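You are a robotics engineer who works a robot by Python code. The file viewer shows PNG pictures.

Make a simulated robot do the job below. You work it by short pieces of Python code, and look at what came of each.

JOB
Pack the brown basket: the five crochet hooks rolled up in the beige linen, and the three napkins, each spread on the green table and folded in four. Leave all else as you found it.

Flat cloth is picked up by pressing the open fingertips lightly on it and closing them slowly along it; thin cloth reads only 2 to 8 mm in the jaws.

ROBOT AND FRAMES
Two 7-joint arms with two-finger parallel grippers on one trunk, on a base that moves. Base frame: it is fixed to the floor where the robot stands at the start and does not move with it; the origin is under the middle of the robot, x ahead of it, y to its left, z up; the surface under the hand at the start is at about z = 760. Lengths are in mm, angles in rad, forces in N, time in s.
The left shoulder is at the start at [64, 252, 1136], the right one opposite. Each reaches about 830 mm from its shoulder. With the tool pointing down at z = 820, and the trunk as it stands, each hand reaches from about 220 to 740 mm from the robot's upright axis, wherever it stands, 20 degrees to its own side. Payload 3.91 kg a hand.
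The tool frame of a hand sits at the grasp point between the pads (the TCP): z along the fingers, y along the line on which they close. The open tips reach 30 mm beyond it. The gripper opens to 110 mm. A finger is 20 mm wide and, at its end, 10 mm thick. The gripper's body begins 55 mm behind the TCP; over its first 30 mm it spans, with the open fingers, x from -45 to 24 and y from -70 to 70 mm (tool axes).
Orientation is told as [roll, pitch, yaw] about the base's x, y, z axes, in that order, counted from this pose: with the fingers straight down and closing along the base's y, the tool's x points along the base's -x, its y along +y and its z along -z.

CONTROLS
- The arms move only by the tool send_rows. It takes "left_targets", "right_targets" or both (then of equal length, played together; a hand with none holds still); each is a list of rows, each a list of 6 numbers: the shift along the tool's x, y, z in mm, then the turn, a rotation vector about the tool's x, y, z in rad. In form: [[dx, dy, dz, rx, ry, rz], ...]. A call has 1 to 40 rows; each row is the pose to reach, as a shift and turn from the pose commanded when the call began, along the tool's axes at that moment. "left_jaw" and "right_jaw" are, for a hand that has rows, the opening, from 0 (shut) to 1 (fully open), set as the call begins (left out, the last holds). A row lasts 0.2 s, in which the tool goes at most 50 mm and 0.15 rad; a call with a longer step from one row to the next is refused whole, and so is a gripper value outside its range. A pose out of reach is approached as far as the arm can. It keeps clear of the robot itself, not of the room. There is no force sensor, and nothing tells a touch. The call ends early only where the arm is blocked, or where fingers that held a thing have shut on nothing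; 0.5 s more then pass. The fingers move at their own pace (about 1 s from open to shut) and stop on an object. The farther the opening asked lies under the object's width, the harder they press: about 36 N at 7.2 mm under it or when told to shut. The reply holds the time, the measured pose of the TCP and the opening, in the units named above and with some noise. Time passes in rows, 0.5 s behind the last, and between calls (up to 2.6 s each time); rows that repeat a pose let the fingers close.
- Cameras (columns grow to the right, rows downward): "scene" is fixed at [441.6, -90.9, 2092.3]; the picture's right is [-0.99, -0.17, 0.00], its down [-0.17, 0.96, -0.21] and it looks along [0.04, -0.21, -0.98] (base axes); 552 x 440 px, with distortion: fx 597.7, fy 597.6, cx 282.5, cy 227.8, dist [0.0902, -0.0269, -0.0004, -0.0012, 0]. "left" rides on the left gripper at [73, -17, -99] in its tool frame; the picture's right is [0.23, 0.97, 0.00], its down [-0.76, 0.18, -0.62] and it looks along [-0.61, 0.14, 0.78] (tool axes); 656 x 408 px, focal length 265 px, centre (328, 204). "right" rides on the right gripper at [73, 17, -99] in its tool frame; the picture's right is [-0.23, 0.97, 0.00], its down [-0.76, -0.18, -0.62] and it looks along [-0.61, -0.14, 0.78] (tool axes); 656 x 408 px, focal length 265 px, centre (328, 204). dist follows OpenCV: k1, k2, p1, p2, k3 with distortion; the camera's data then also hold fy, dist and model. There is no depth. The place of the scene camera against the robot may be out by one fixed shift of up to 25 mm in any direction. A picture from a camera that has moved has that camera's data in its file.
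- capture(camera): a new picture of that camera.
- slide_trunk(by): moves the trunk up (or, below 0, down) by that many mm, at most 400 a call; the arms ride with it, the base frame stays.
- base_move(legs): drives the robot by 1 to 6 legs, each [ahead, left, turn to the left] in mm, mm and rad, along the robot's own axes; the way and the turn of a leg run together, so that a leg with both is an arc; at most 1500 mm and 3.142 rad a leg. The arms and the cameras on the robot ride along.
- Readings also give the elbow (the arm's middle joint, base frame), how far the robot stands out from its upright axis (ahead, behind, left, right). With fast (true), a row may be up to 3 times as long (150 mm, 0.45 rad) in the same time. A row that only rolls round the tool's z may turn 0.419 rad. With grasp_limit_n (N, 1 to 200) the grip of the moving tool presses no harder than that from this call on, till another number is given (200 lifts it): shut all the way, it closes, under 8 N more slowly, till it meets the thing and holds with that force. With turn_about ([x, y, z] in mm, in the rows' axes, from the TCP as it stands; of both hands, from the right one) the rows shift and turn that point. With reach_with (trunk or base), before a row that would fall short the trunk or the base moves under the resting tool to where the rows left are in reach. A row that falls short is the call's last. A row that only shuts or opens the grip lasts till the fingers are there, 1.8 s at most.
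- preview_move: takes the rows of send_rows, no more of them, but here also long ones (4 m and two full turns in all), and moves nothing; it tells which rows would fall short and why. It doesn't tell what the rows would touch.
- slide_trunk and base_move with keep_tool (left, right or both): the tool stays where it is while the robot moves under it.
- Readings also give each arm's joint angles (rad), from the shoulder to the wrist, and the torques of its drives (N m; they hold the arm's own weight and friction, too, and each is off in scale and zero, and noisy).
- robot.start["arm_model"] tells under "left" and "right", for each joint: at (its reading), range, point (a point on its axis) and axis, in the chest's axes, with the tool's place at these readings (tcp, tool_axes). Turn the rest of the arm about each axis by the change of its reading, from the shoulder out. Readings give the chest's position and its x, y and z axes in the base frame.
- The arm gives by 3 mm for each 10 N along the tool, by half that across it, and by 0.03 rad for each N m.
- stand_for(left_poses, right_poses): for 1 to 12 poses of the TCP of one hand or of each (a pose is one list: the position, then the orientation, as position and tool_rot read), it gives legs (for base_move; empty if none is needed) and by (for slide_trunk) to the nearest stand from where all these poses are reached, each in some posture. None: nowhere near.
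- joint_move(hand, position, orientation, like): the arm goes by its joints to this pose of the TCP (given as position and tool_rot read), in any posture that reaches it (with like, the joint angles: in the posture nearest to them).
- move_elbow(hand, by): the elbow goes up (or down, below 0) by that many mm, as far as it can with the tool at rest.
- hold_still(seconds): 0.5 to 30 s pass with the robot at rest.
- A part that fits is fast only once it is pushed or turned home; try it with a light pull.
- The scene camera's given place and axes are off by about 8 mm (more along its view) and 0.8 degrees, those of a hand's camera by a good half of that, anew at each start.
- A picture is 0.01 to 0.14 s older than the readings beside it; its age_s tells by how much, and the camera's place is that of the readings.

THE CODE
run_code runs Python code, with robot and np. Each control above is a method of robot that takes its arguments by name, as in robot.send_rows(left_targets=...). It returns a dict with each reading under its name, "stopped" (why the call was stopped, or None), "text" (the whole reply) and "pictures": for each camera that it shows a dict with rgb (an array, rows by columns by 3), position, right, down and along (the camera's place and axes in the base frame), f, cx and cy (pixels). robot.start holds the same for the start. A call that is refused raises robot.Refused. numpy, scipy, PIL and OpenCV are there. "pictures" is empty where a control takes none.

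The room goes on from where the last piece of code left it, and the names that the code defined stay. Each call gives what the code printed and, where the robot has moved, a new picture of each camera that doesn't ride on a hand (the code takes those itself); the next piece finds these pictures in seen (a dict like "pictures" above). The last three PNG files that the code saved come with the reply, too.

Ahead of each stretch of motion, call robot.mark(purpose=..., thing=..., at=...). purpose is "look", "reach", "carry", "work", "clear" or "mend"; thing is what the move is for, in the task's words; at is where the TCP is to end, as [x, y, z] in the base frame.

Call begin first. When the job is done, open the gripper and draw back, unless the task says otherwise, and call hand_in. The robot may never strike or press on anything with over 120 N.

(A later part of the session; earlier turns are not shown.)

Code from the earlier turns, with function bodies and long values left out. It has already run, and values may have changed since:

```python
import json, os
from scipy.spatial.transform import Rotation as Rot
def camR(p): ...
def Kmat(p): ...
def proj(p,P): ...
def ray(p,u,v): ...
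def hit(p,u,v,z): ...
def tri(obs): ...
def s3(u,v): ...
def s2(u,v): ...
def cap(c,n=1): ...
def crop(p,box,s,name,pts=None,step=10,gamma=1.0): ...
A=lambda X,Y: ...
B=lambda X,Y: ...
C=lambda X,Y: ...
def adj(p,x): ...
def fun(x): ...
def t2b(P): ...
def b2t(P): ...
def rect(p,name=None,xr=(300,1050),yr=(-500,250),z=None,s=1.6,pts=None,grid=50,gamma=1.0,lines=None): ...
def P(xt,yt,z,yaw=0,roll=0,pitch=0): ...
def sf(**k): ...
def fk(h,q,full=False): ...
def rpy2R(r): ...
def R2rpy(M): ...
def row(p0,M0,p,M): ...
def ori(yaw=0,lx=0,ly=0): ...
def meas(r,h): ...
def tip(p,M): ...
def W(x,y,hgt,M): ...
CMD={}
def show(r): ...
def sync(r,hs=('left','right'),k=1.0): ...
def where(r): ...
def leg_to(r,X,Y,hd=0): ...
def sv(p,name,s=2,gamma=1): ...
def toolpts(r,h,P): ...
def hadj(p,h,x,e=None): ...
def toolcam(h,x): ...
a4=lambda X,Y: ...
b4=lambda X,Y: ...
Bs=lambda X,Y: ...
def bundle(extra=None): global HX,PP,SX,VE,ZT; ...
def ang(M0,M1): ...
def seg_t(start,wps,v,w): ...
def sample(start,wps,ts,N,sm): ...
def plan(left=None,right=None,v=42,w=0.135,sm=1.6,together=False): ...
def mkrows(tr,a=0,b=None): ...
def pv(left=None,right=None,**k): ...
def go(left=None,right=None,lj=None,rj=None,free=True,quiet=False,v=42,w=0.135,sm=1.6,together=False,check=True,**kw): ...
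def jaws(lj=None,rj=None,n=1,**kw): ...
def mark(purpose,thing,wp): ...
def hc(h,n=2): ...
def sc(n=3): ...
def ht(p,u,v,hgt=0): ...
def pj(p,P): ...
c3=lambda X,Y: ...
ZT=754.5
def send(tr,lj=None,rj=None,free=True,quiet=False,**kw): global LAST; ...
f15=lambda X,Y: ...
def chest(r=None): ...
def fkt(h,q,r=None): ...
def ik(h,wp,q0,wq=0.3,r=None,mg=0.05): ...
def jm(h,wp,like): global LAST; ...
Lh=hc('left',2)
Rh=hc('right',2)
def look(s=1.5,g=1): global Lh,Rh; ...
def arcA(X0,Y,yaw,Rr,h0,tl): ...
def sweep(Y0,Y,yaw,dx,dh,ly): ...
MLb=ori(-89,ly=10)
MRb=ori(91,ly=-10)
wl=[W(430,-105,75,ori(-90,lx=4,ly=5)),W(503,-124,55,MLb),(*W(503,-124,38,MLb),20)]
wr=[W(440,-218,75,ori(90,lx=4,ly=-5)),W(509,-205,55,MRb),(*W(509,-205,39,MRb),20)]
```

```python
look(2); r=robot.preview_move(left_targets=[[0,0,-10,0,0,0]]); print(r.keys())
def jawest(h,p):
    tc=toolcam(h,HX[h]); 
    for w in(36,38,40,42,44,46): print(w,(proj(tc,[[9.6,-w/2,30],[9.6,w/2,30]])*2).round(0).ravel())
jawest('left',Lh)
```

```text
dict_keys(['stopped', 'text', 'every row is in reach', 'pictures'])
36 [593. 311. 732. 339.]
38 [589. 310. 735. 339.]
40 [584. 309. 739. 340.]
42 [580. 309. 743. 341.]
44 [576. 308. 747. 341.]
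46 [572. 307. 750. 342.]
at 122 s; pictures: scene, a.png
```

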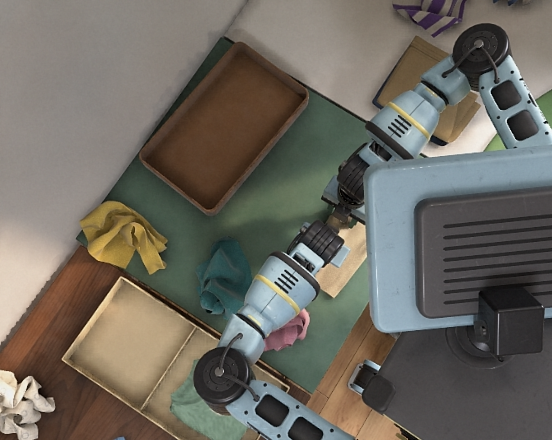

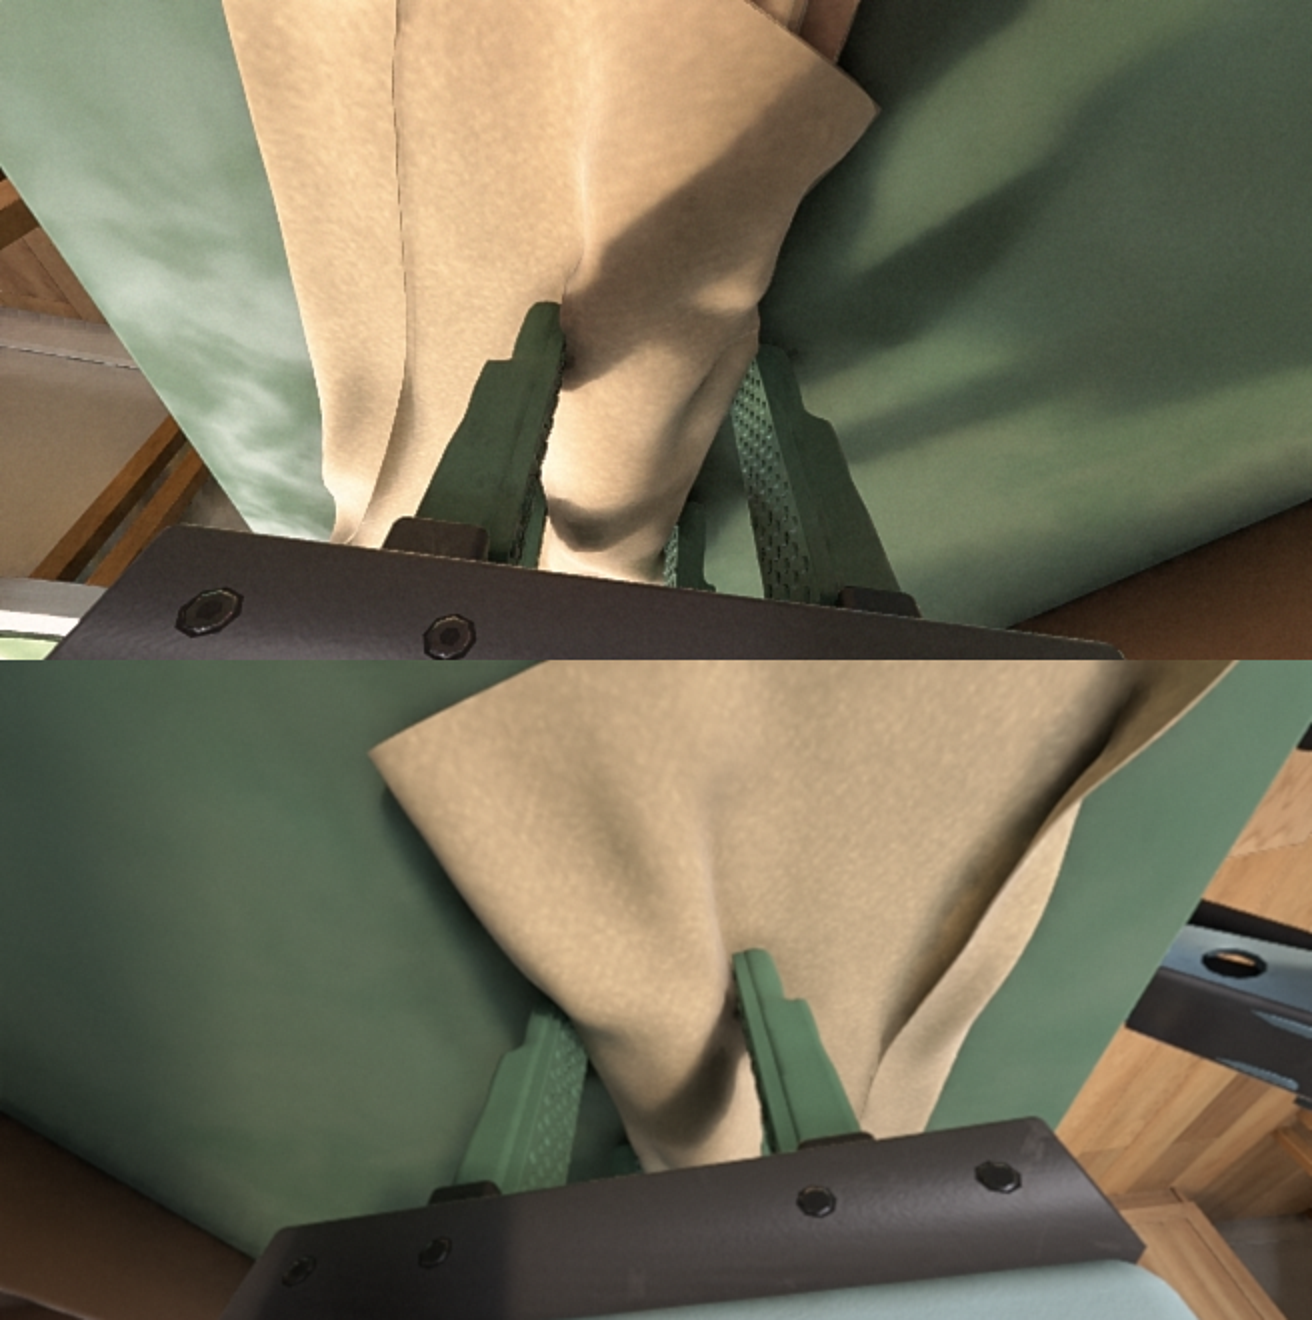

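```python
def both(x_,h_,v=None,dy=0,dx=5):
    a=W(x_,-124+dy,h_,MLb); b=W(x_+dx,-205+dy,h_+2,MRb)
    return ((*a,v),(*b,v)) if v else (a,b)
ws=[both(505,50,20),both(550,120,28),both(630,140,28)]
mark('work','beige linen roll',ws[-1][0])
r=go(left=[w[0] for w in ws],right=[w[1] for w in ws],together=True)
Lh=hc('left',1);Rh=hc('right',1); sv({'rgb':np.concatenate([Lh['rgb'][:330],Rh['rgb'][:330]],0)},'a.png',2)
Sx=sc(1); rect(Sx,'b.png',xr=(480,750),yr=(-320,0),z=ZT+100,s=3,grid=20,gamma=.8);
```

```text
left tip [ 630.  -123.3  140.7] err [-0.   0.7  0.8] w 45.2 elbow [ 517.  201. 1118.] q [ 1.99  0.11 -1.57  1.4   1.57 -1.39 -0.26]
right tip [ 634.6 -205.2  142.2] err [-0.2 -0.3  0.2] w 45.2 elbow [ 460. -497. 1142.] q [ 2.08  0.68 -1.68  1.74  1.68 -1.32 -0.54]
at 130 s; pictures: scene, a.png, b.png
```

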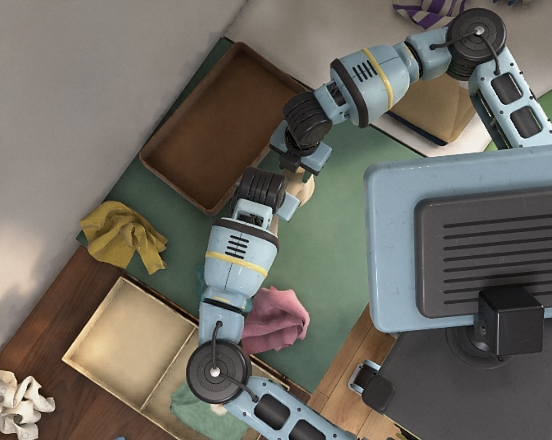

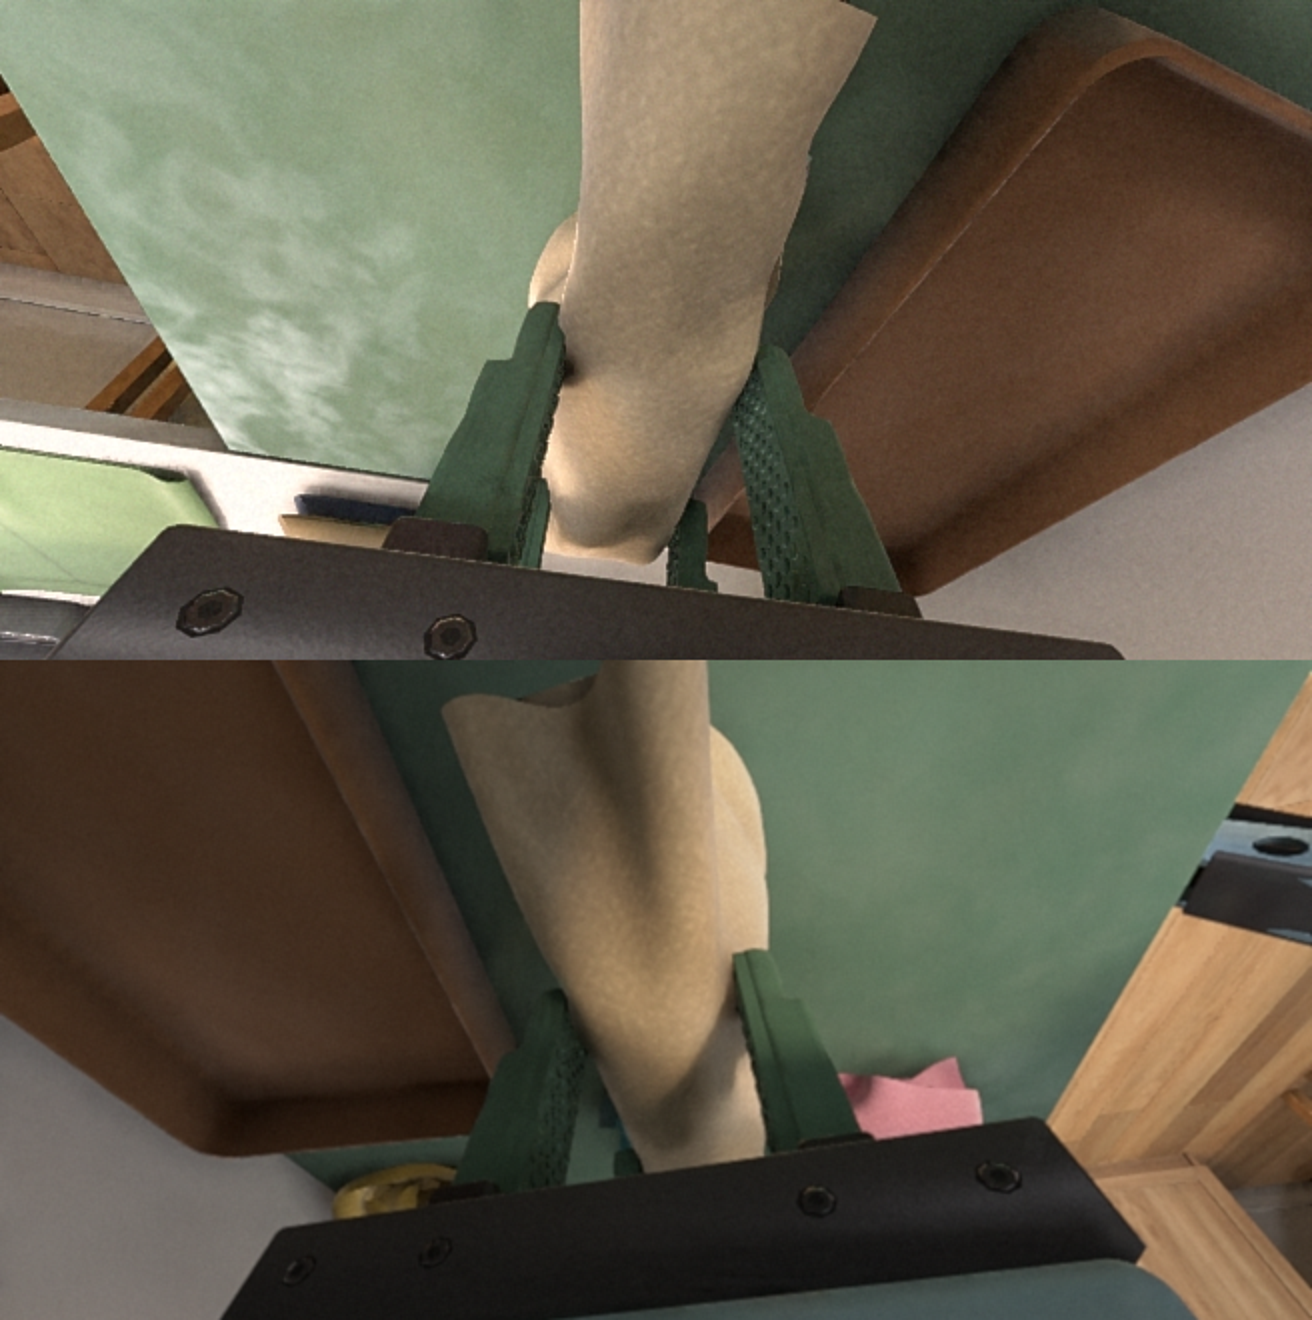

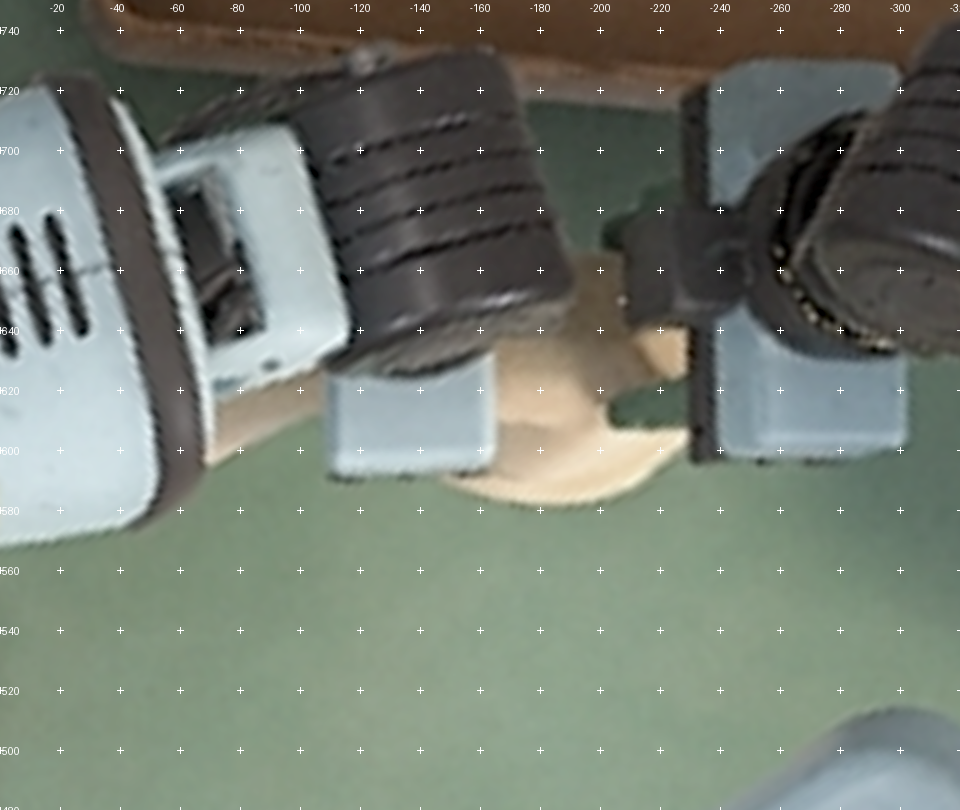

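```python
ws=[both(605,118,26),both(520,45,26),both(480,20,20),both(472,11.5,10)]
mark('work','beige linen roll',ws[-1][0])
r=go(left=[w[0] for w in ws],right=[w[1] for w in ws],together=True)
def look(s=1.5,g=1,n=1):
    global Lh,Rh
    Lh=hc('left',n);Rh=hc('right',n)
    a=np.concatenate([Lh['rgb'][:330],Rh['rgb'][:330]],0); sv({'rgb':a},'a.png',s,g)
look(2)
Sx=sc(1); rect(Sx,'b.png',xr=(400,700),yr=(-320,0),z=ZT+8,s=3,grid=20,gamma=.8);
```

```text
left tip [ 472.1 -123.8   12.9] err [-0.   0.1  1.5] w 45.2 elbow [ 503.  215. 1045.] q [ 1.78  0.15 -1.79  1.86  1.21 -1.24  0.23]
right tip [ 477.5 -204.6   13.4] err [ 0.6  0.4 -0.1] w 45.2 elbow [ 425. -533. 1076.] q [ 1.83  0.82 -1.87  2.22  1.19 -1.13 -0.11]
at 137 s; pictures: scene, a.png, b.png
```

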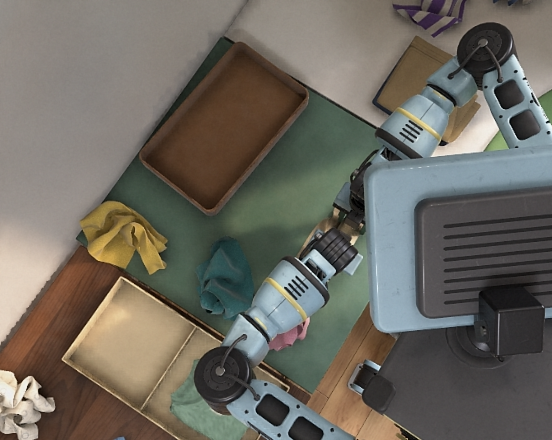

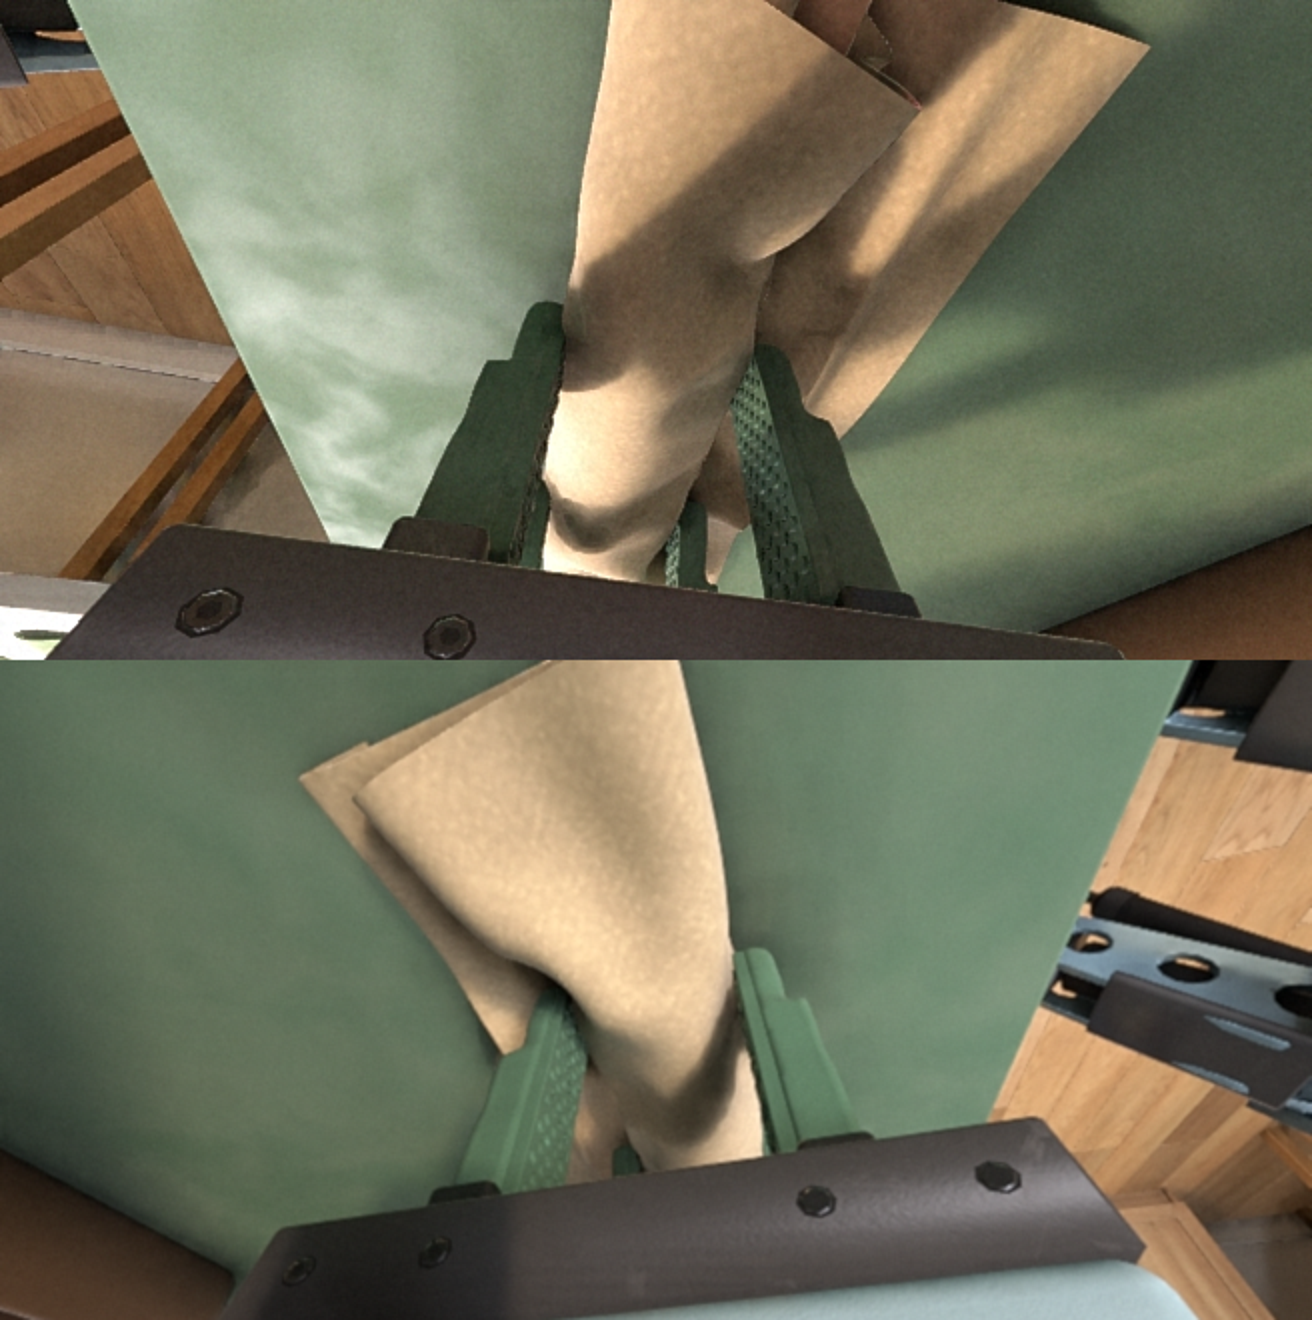

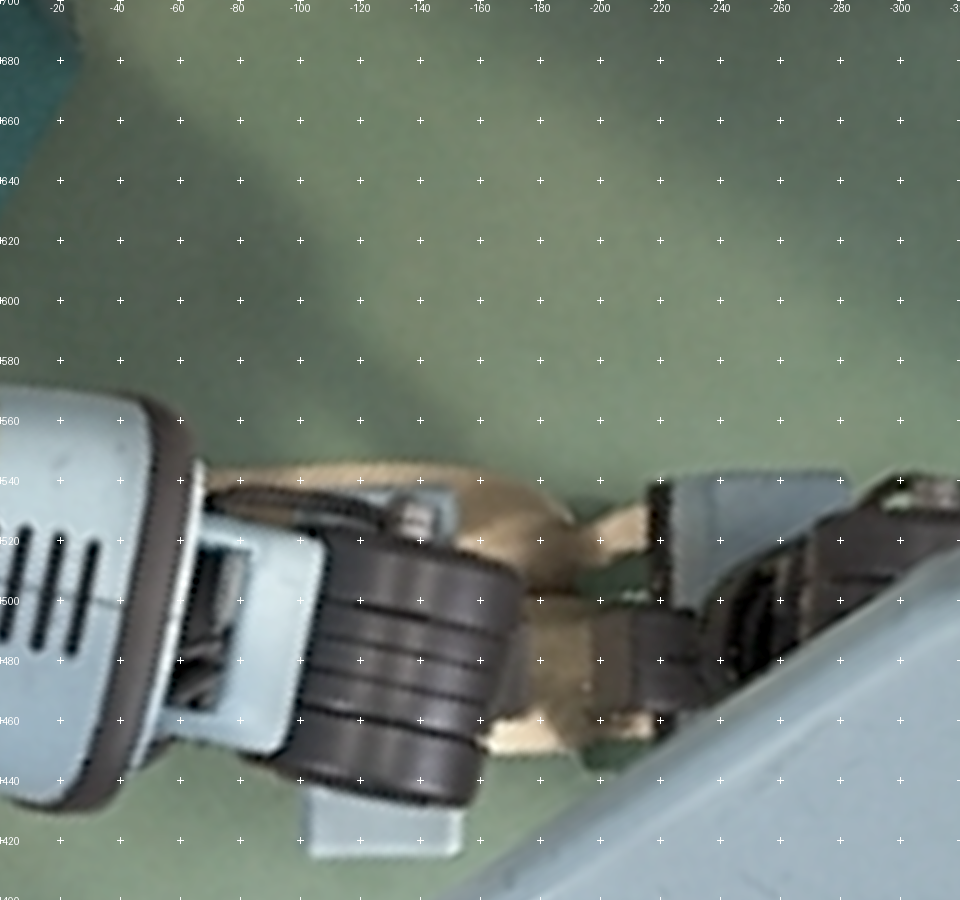

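```python
def rx(a): return Rot.from_euler('y',a,degrees=True).as_matrix()   # top of the hand toward +X
def rollwps(X0,Y,M,dh,amax):
    w=[]
    for a in np.linspace(0,amax,5)[1:]:
        s,c=np.sin(np.deg2rad(a)),np.cos(np.deg2rad(a))
        w.append(W(X0+23-23*c+5*s-4*a/62,Y,dh+max(7+23*s+5*c,9.5+33*s),rx(a)@M))
    return w
wl=rollwps(472,-124,MLb,0,62); wr=rollwps(477,-205,MRb,2,62)
pv(left=wl,right=wr,together=True)
for t in(-20,-30):
    Mg=rx(t)@ori(91,ly=-6); c=np.array([497,-172,44.]); d=Mg[:,2]
    g=c+12*d; pre=c-38*d
    wr2=wr+[W(*(np.array([490,-205,41])-45*wr[-1][1][:,2]+[0,0,6]),wr[-1][1]),W(500,-215,100,ori(91,lx=20,ly=-10)),W(*pre,Mg),W(*g,Mg)]
    pv(left=wl+[wl[-1]]*4,right=wr2,together=True)
```

```text
10 rows: every row is in reach
23 rows: every row is in reach
24 rows: right hand would fall short: row 22 (row 22: joint 4 at its end (1 is at the shoulder); short by 5.0 mm and 0.052 rad; another posture of the arm reaches the last pose; with reach_with the robot looks for a place from which the rows are in reach)
at 142 s; pictures: scene
```

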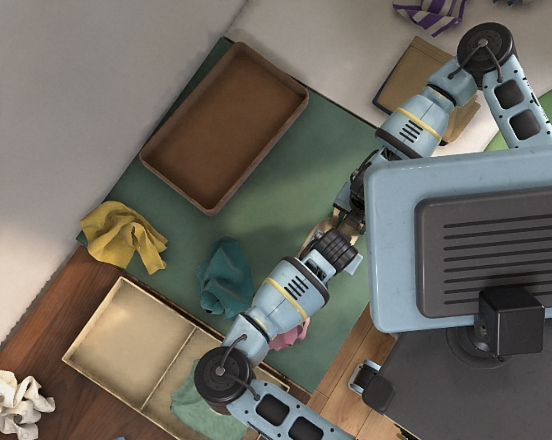

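```python
mark('work','beige linen roll',wl[-1])
r=go(left=wl,right=wr,together=True)
look(2)
Sx=sc(1); rect(Sx,'b.png',xr=(400,620),yr=(-320,0),z=ZT+30,s=4,grid=20,gamma=.8);
```

```text
left tip [ 484.7 -123.5   39.3] err [0.1 0.6 0.6] w 45.1 elbow [475. 130. 989.] q [ 1.57 -0.1  -1.53  0.76  2.14 -1.83 -0.54]
right tip [ 490.  -205.1   41. ] err [ 0.3 -0.2  0.4] w 45.2 elbow [ 475. -431. 1030.] q [ 1.71  0.46 -1.78  1.24  2.29 -1.78 -0.75]
at 150 s; pictures: scene, a.png, b.png
```

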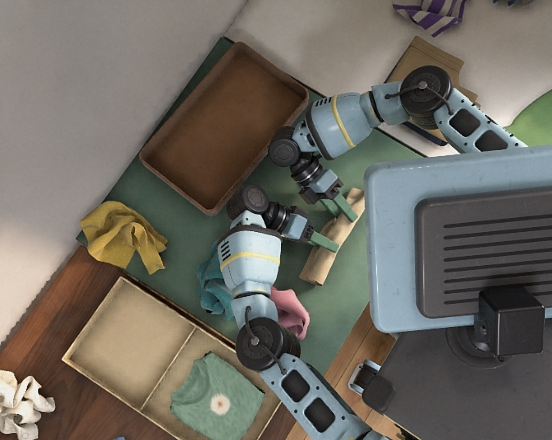

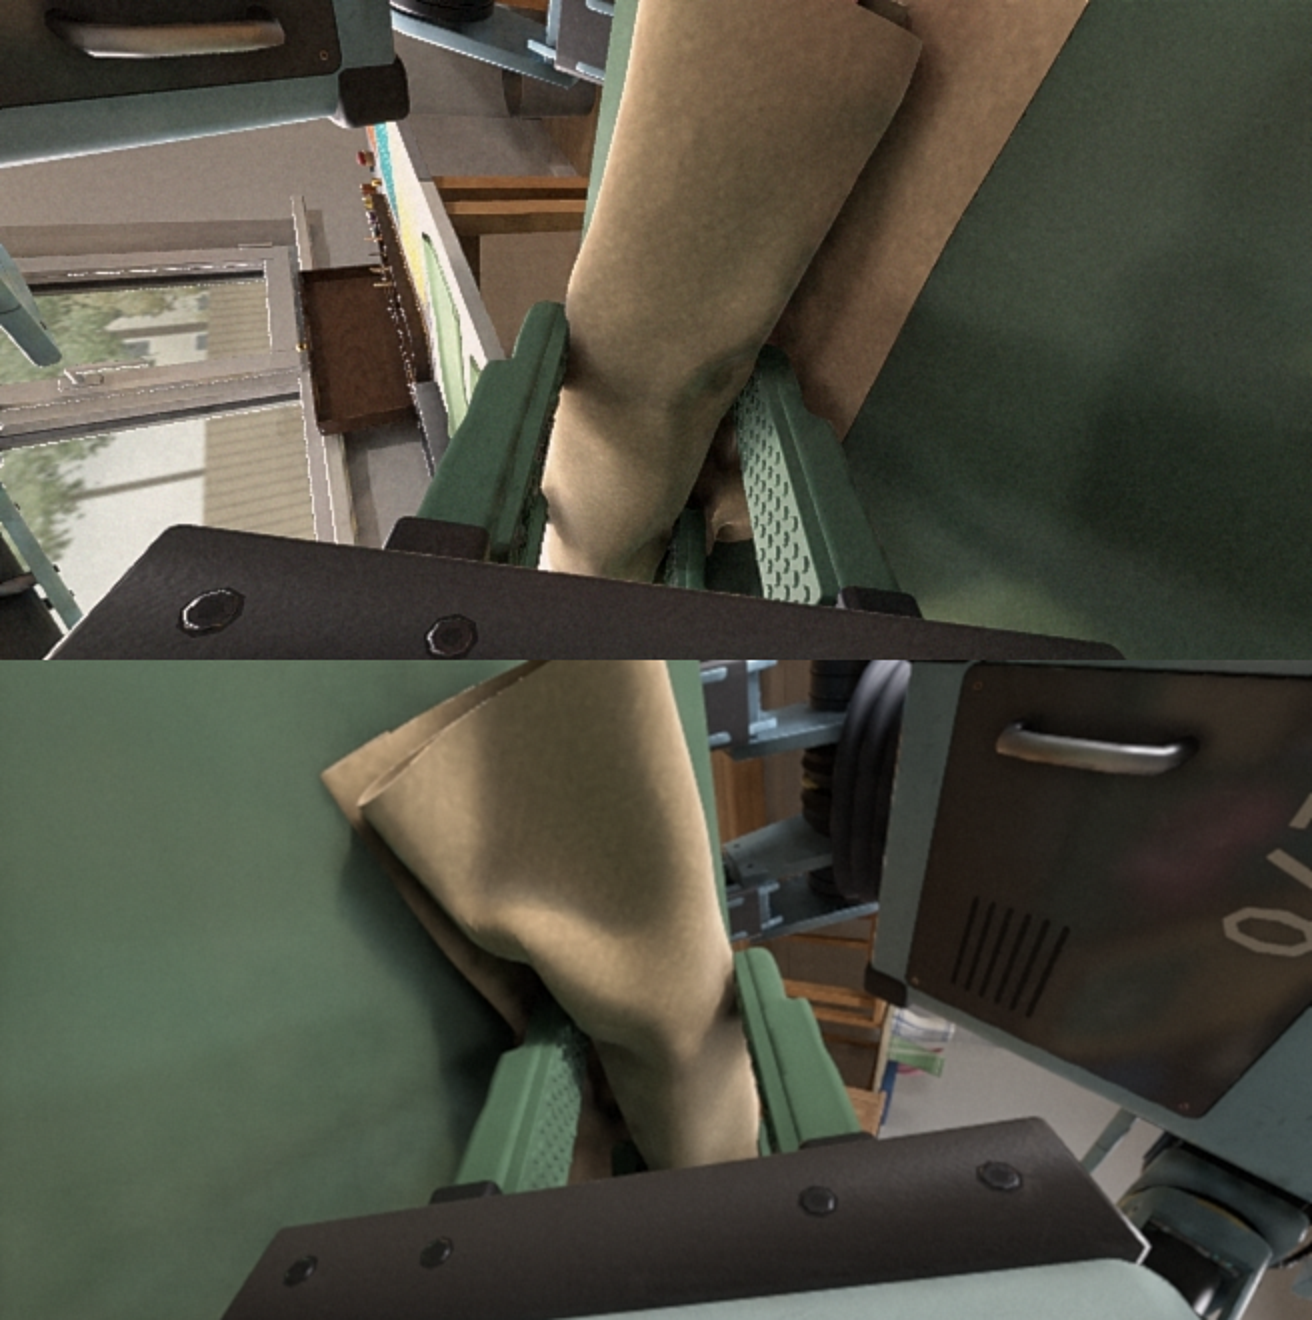

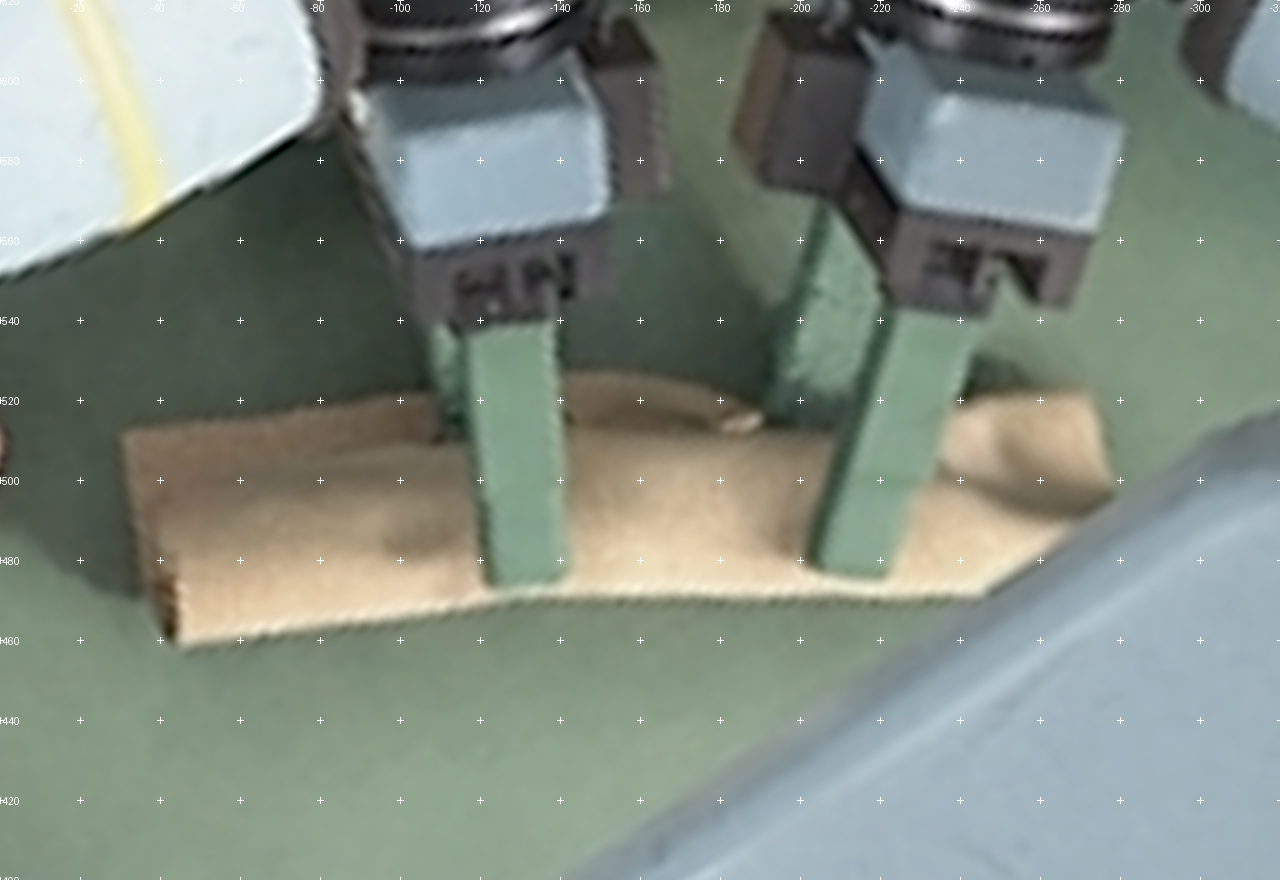

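```python
p0,M0=CMD['right']; t0=tip(p0,M0)-[0,0,ZT]
up=M0[:,1]*np.sign(M0[2,1])
Mg=rx(-23)@ori(91,ly=-11); c=np.array([491.5,-183,42.]); d=Mg[:,2]
g=c+14*d; pre=c-36*d
a=t0+5*up
wr=[(*W(*a,M0),3),(*W(*(a-48*M0[:,2]),M0),22),W(508,-205,100,rx(20)@ori(91,ly=-11)),W(*pre,Mg)]
pv(right=wr+[W(*g,Mg)])
mark('reach','beige linen roll',W(*g,Mg))
r=go(right=wr,rj=62,sm=1.2)
look(2)
```

```text
18 rows: every row is in reach
Traceback (most recent call last):
  File "code50", line 10, in <module>
    r=go(right=wr,rj=62,sm=1.2)
  File "code13", line 51, in go
    if not t.startswith('every'): raise RuntimeError('preview: '+t)
                                  ^^^^^^^^^^^^^^^^^^^^^^^^^^^^^^^^^
RuntimeError: preview: right hand would fall short: row 17 (row 17: joint 4 at its end (1 is at the shoulder); short by 4.0 mm and 0.052 rad; the last pose is in reach with the trunk moved by 50.0 mm; with reach_with the robot looks for a place from which the rows are in reach)
at 155 s; pictures: scene
```

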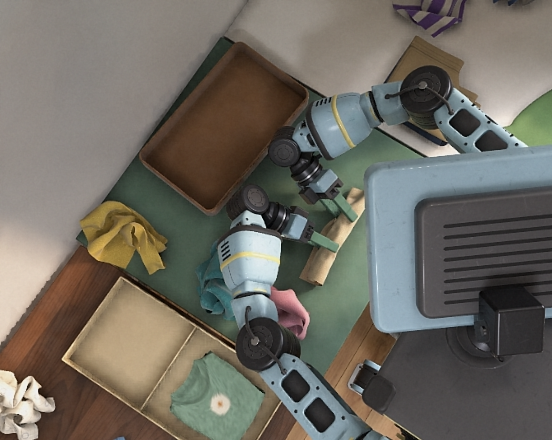

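```python
Mg=rx(-21)@ori(91,ly=-10); d=Mg[:,2]; g=c+14*d; Mp=rx(-12)@ori(91,ly=-10); pre=c-30*Mp[:,2]
wr=[(*W(*a,M0),3),(*W(*(a-48*M0[:,2]),M0),22),W(508,-205,100,rx(20)@ori(91,ly=-10)),W(*pre,Mp)]
pv(right=wr+[W(*g,Mg)])
r=go(right=wr,rj=62,sm=1.2)
look(2)
```

```text
17 rows: every row is in reach
left tip [ 484.4 -123.5   39.1] err [-0.2  0.6  0.5] w 44.9 elbow [475. 130. 989.] q [ 1.57 -0.1  -1.53  0.77  2.14 -1.83 -0.54]
right tip [ 485.9 -188.2   71.5] err [ 0.5 -0.1  0.6] w 62.2 elbow [ 436. -528. 1109.] q [ 1.97  0.8  -1.88  2.4   1.03 -1.21  0.11]
at 164 s; pictures: scene, a.png
```

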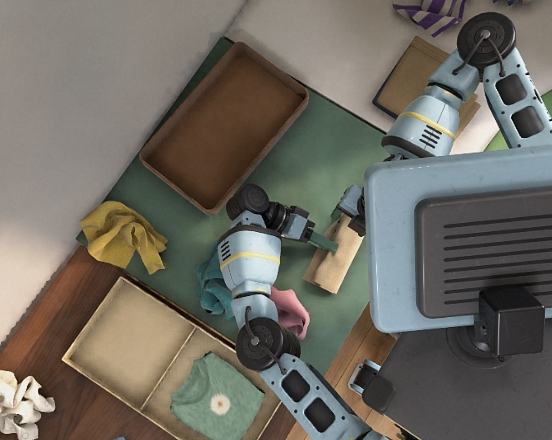

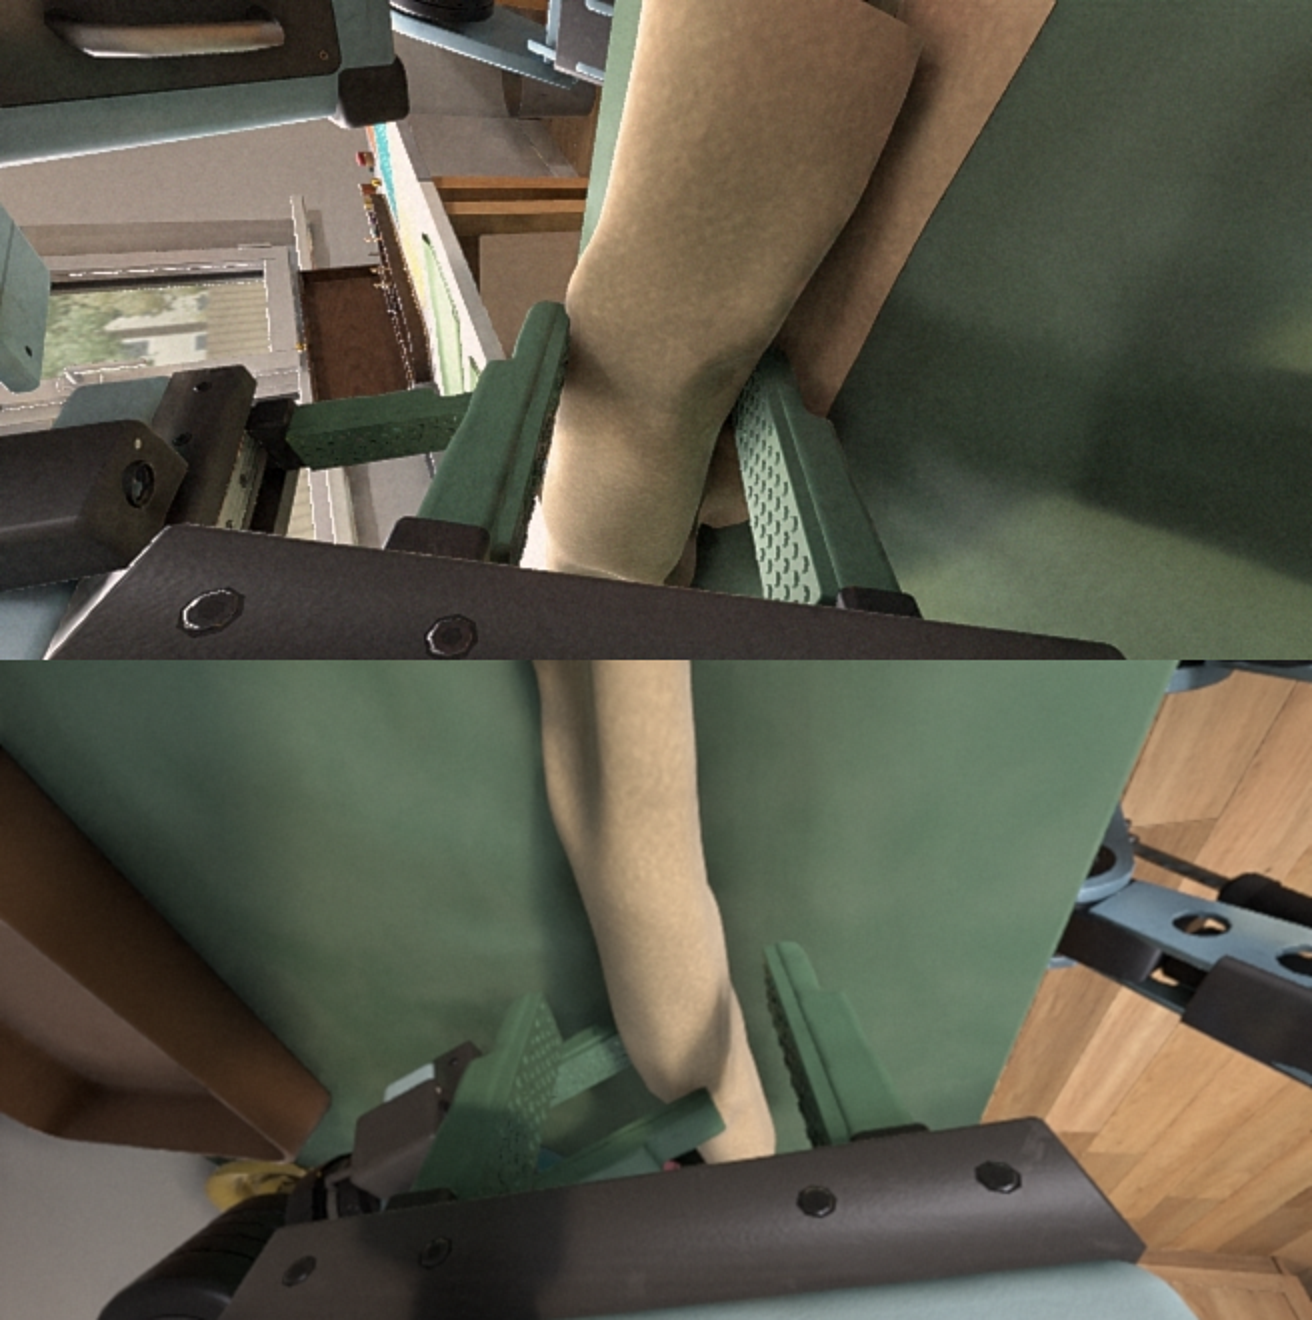

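```python
Sx=sc(2); rect(Sx,'b.png',xr=(400,620),yr=(-320,0),z=ZT+30,s=4,grid=20,gamma=.8);
Rh=hc('right',1); rect(Rh,'c.png',xr=(420,580),yr=(-280,-80),z=ZT+45,s=4,grid=20);
```

```text
at 166 s; pictures: b.png, c.png
```

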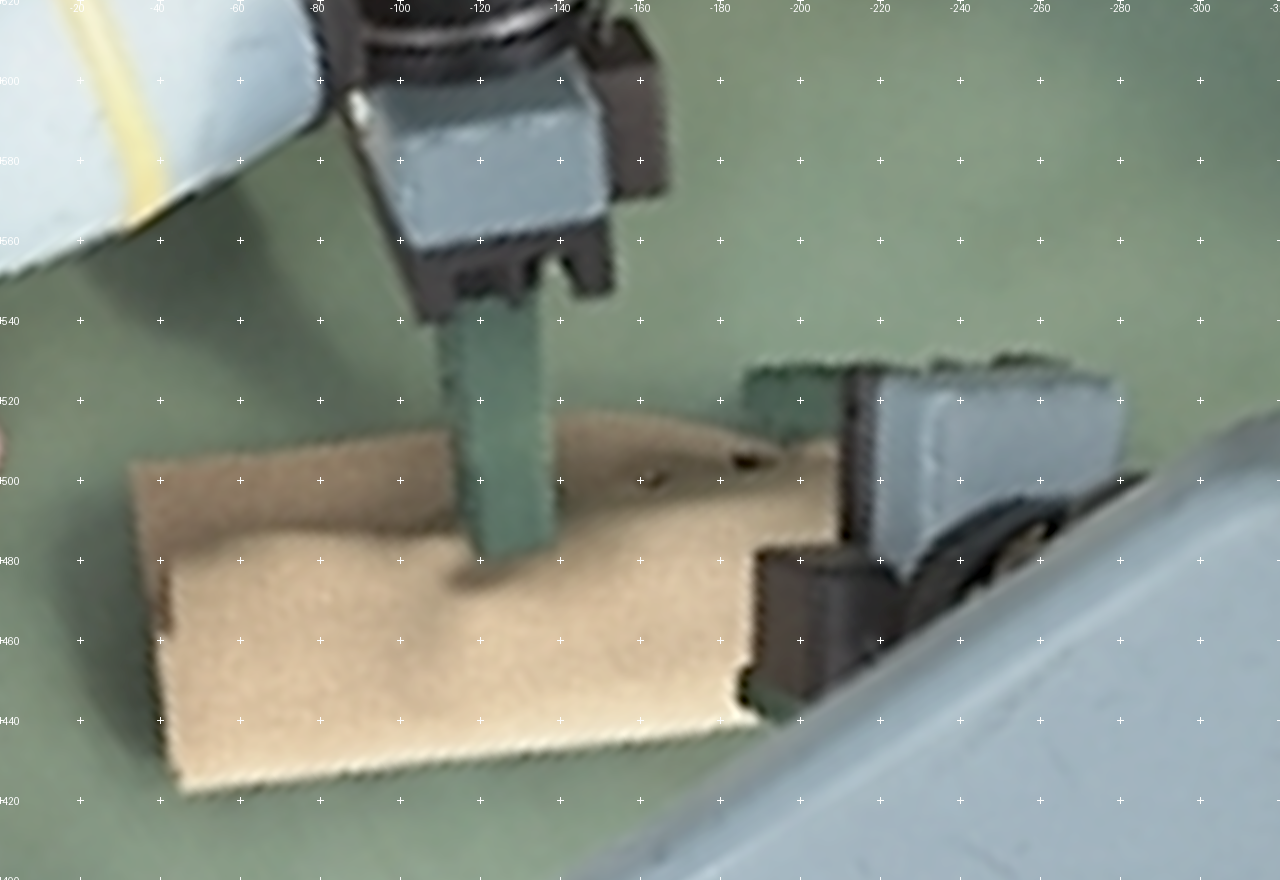

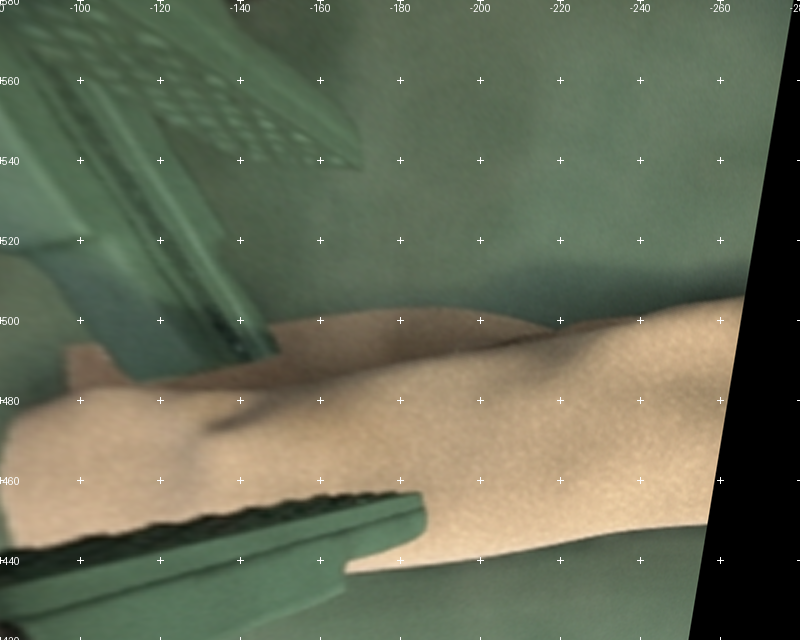

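```python
look(2,n=2)
rect(Rh,'c.png',xr=(400,560),yr=(-310,-40),z=ZT+20,s=4,grid=20);
```

```text
at 166 s; pictures: a.png, c.png
```

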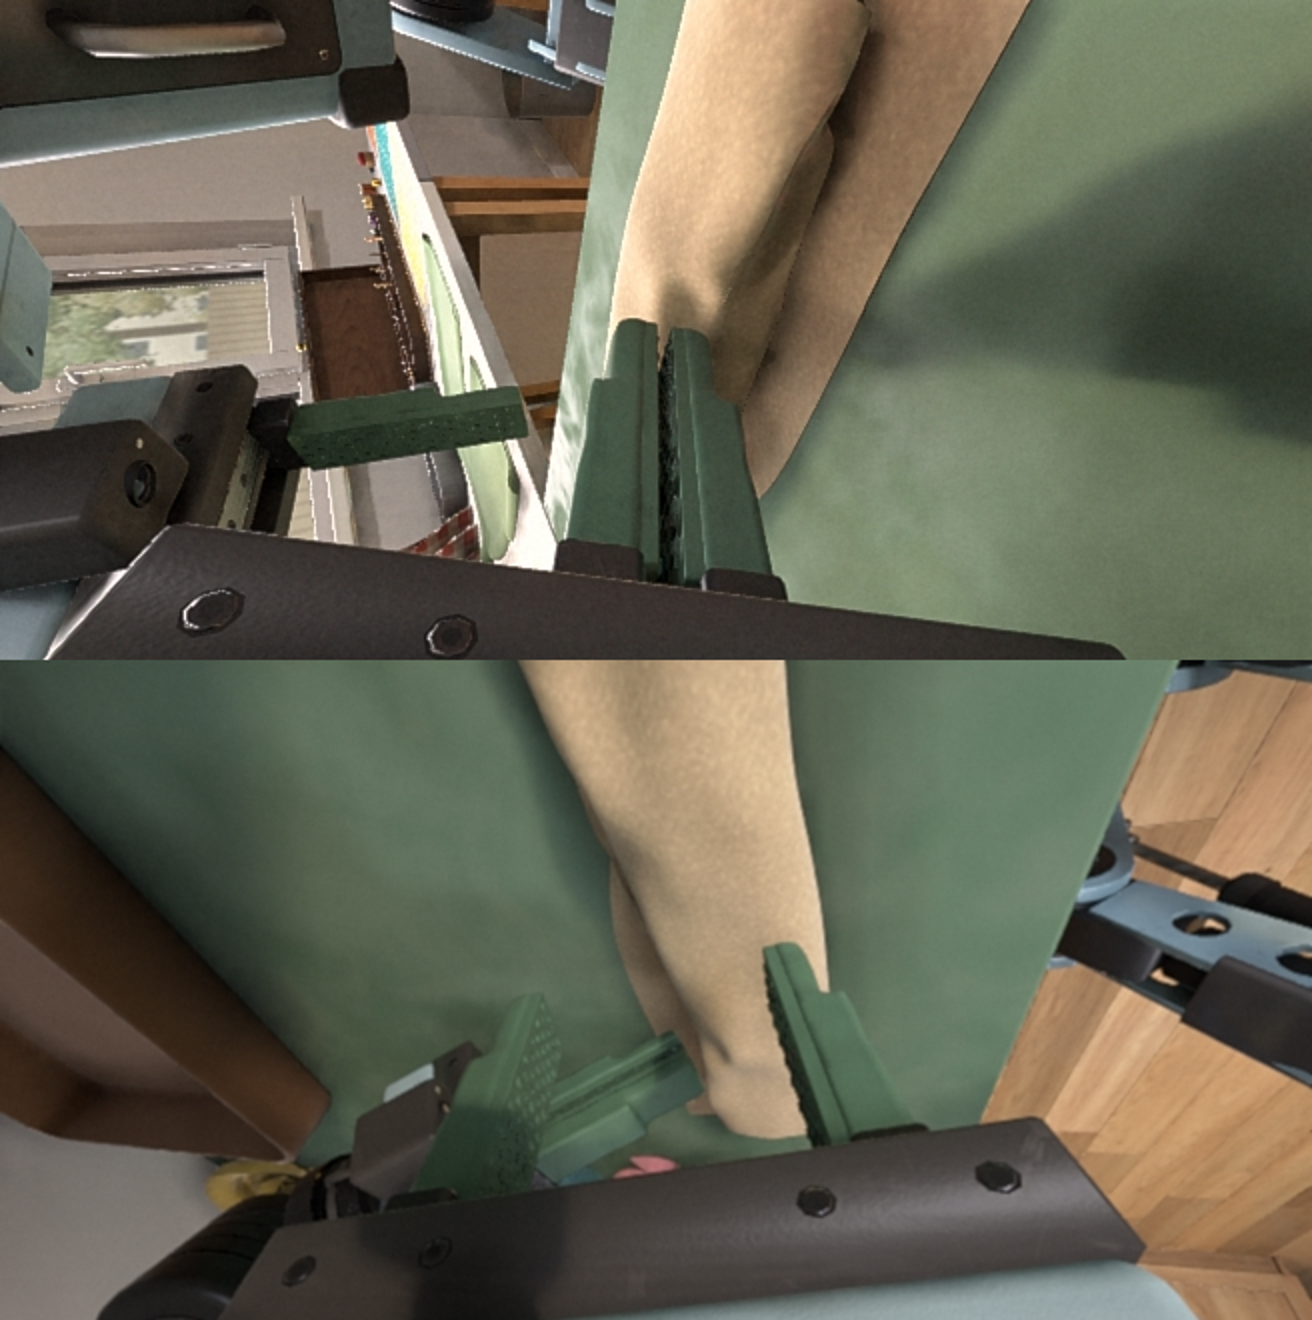

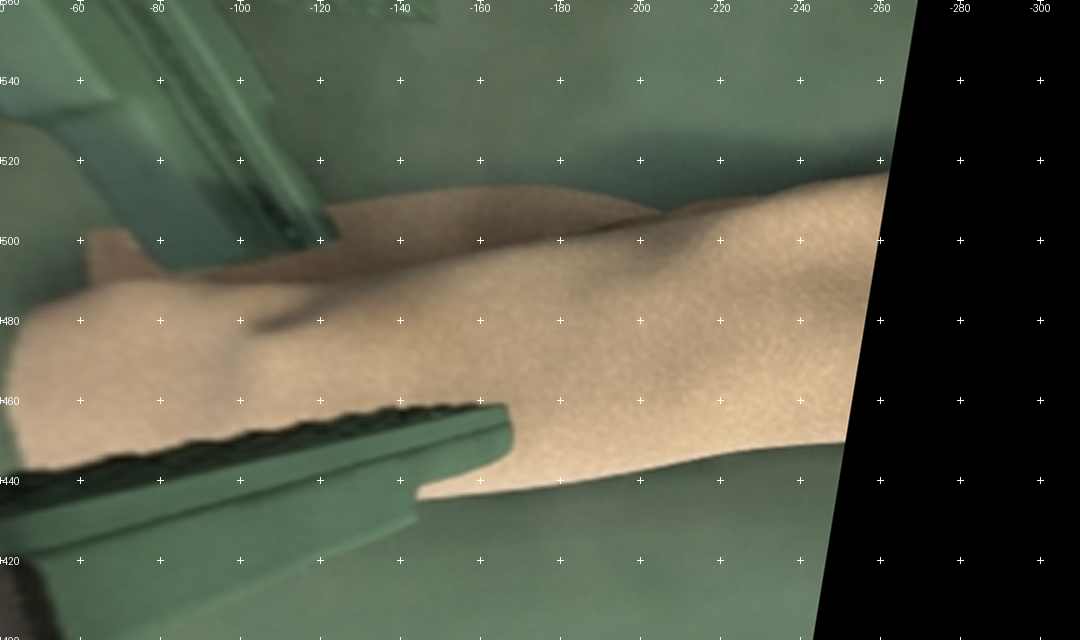

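```python
p0,M0=CMD['left']; t0=tip(p0,M0)-[0,0,ZT]
Mk=ori(-84,ly=33)
wl=[(*W(*(t0-3*M0[:,2]+[0,0,3]),M0),2),(*W(*(t0-30*M0[:,2]+[0,0,15]),M0),20),W(500,-70,85,ori(-87,lx=30,ly=20)),W(450,0,75,Mk)]
mark('mend','beige linen roll',wl[-1])
pv(left=wl)
# open only a little while the lower finger is near the cloth
r=go(left=wl[:2],lj=14,sm=1.0,quiet=True)
r=go(left=wl[2:],lj=100)
look(2,n=2)
Sx=sc(3); rect(Sx,'b.png',xr=(400,620),yr=(-320,0),z=ZT+20,s=4,grid=20,gamma=.8);
crop(hc('left',3),(240,100,420,280),6,'c.png',gamma=.7)
```

```text
15 rows: every row is in reach
left tip [449.3   0.   75.5] err [-0.6  0.1  0.4] w 100.0 elbow [ 403.  424. 1036.] q [ 1.62  0.85 -1.57  2.35  1.19 -0.96  0.02]
right tip [ 486.  -188.4   70.5] err [ 0.7 -0.2 -0.4] w 62.2 elbow [ 436. -527. 1108.] q [ 1.97  0.8  -1.88  2.4   1.03 -1.21  0.11]
at 171 s; pictures: scene, a.png, b.png, c.png
```

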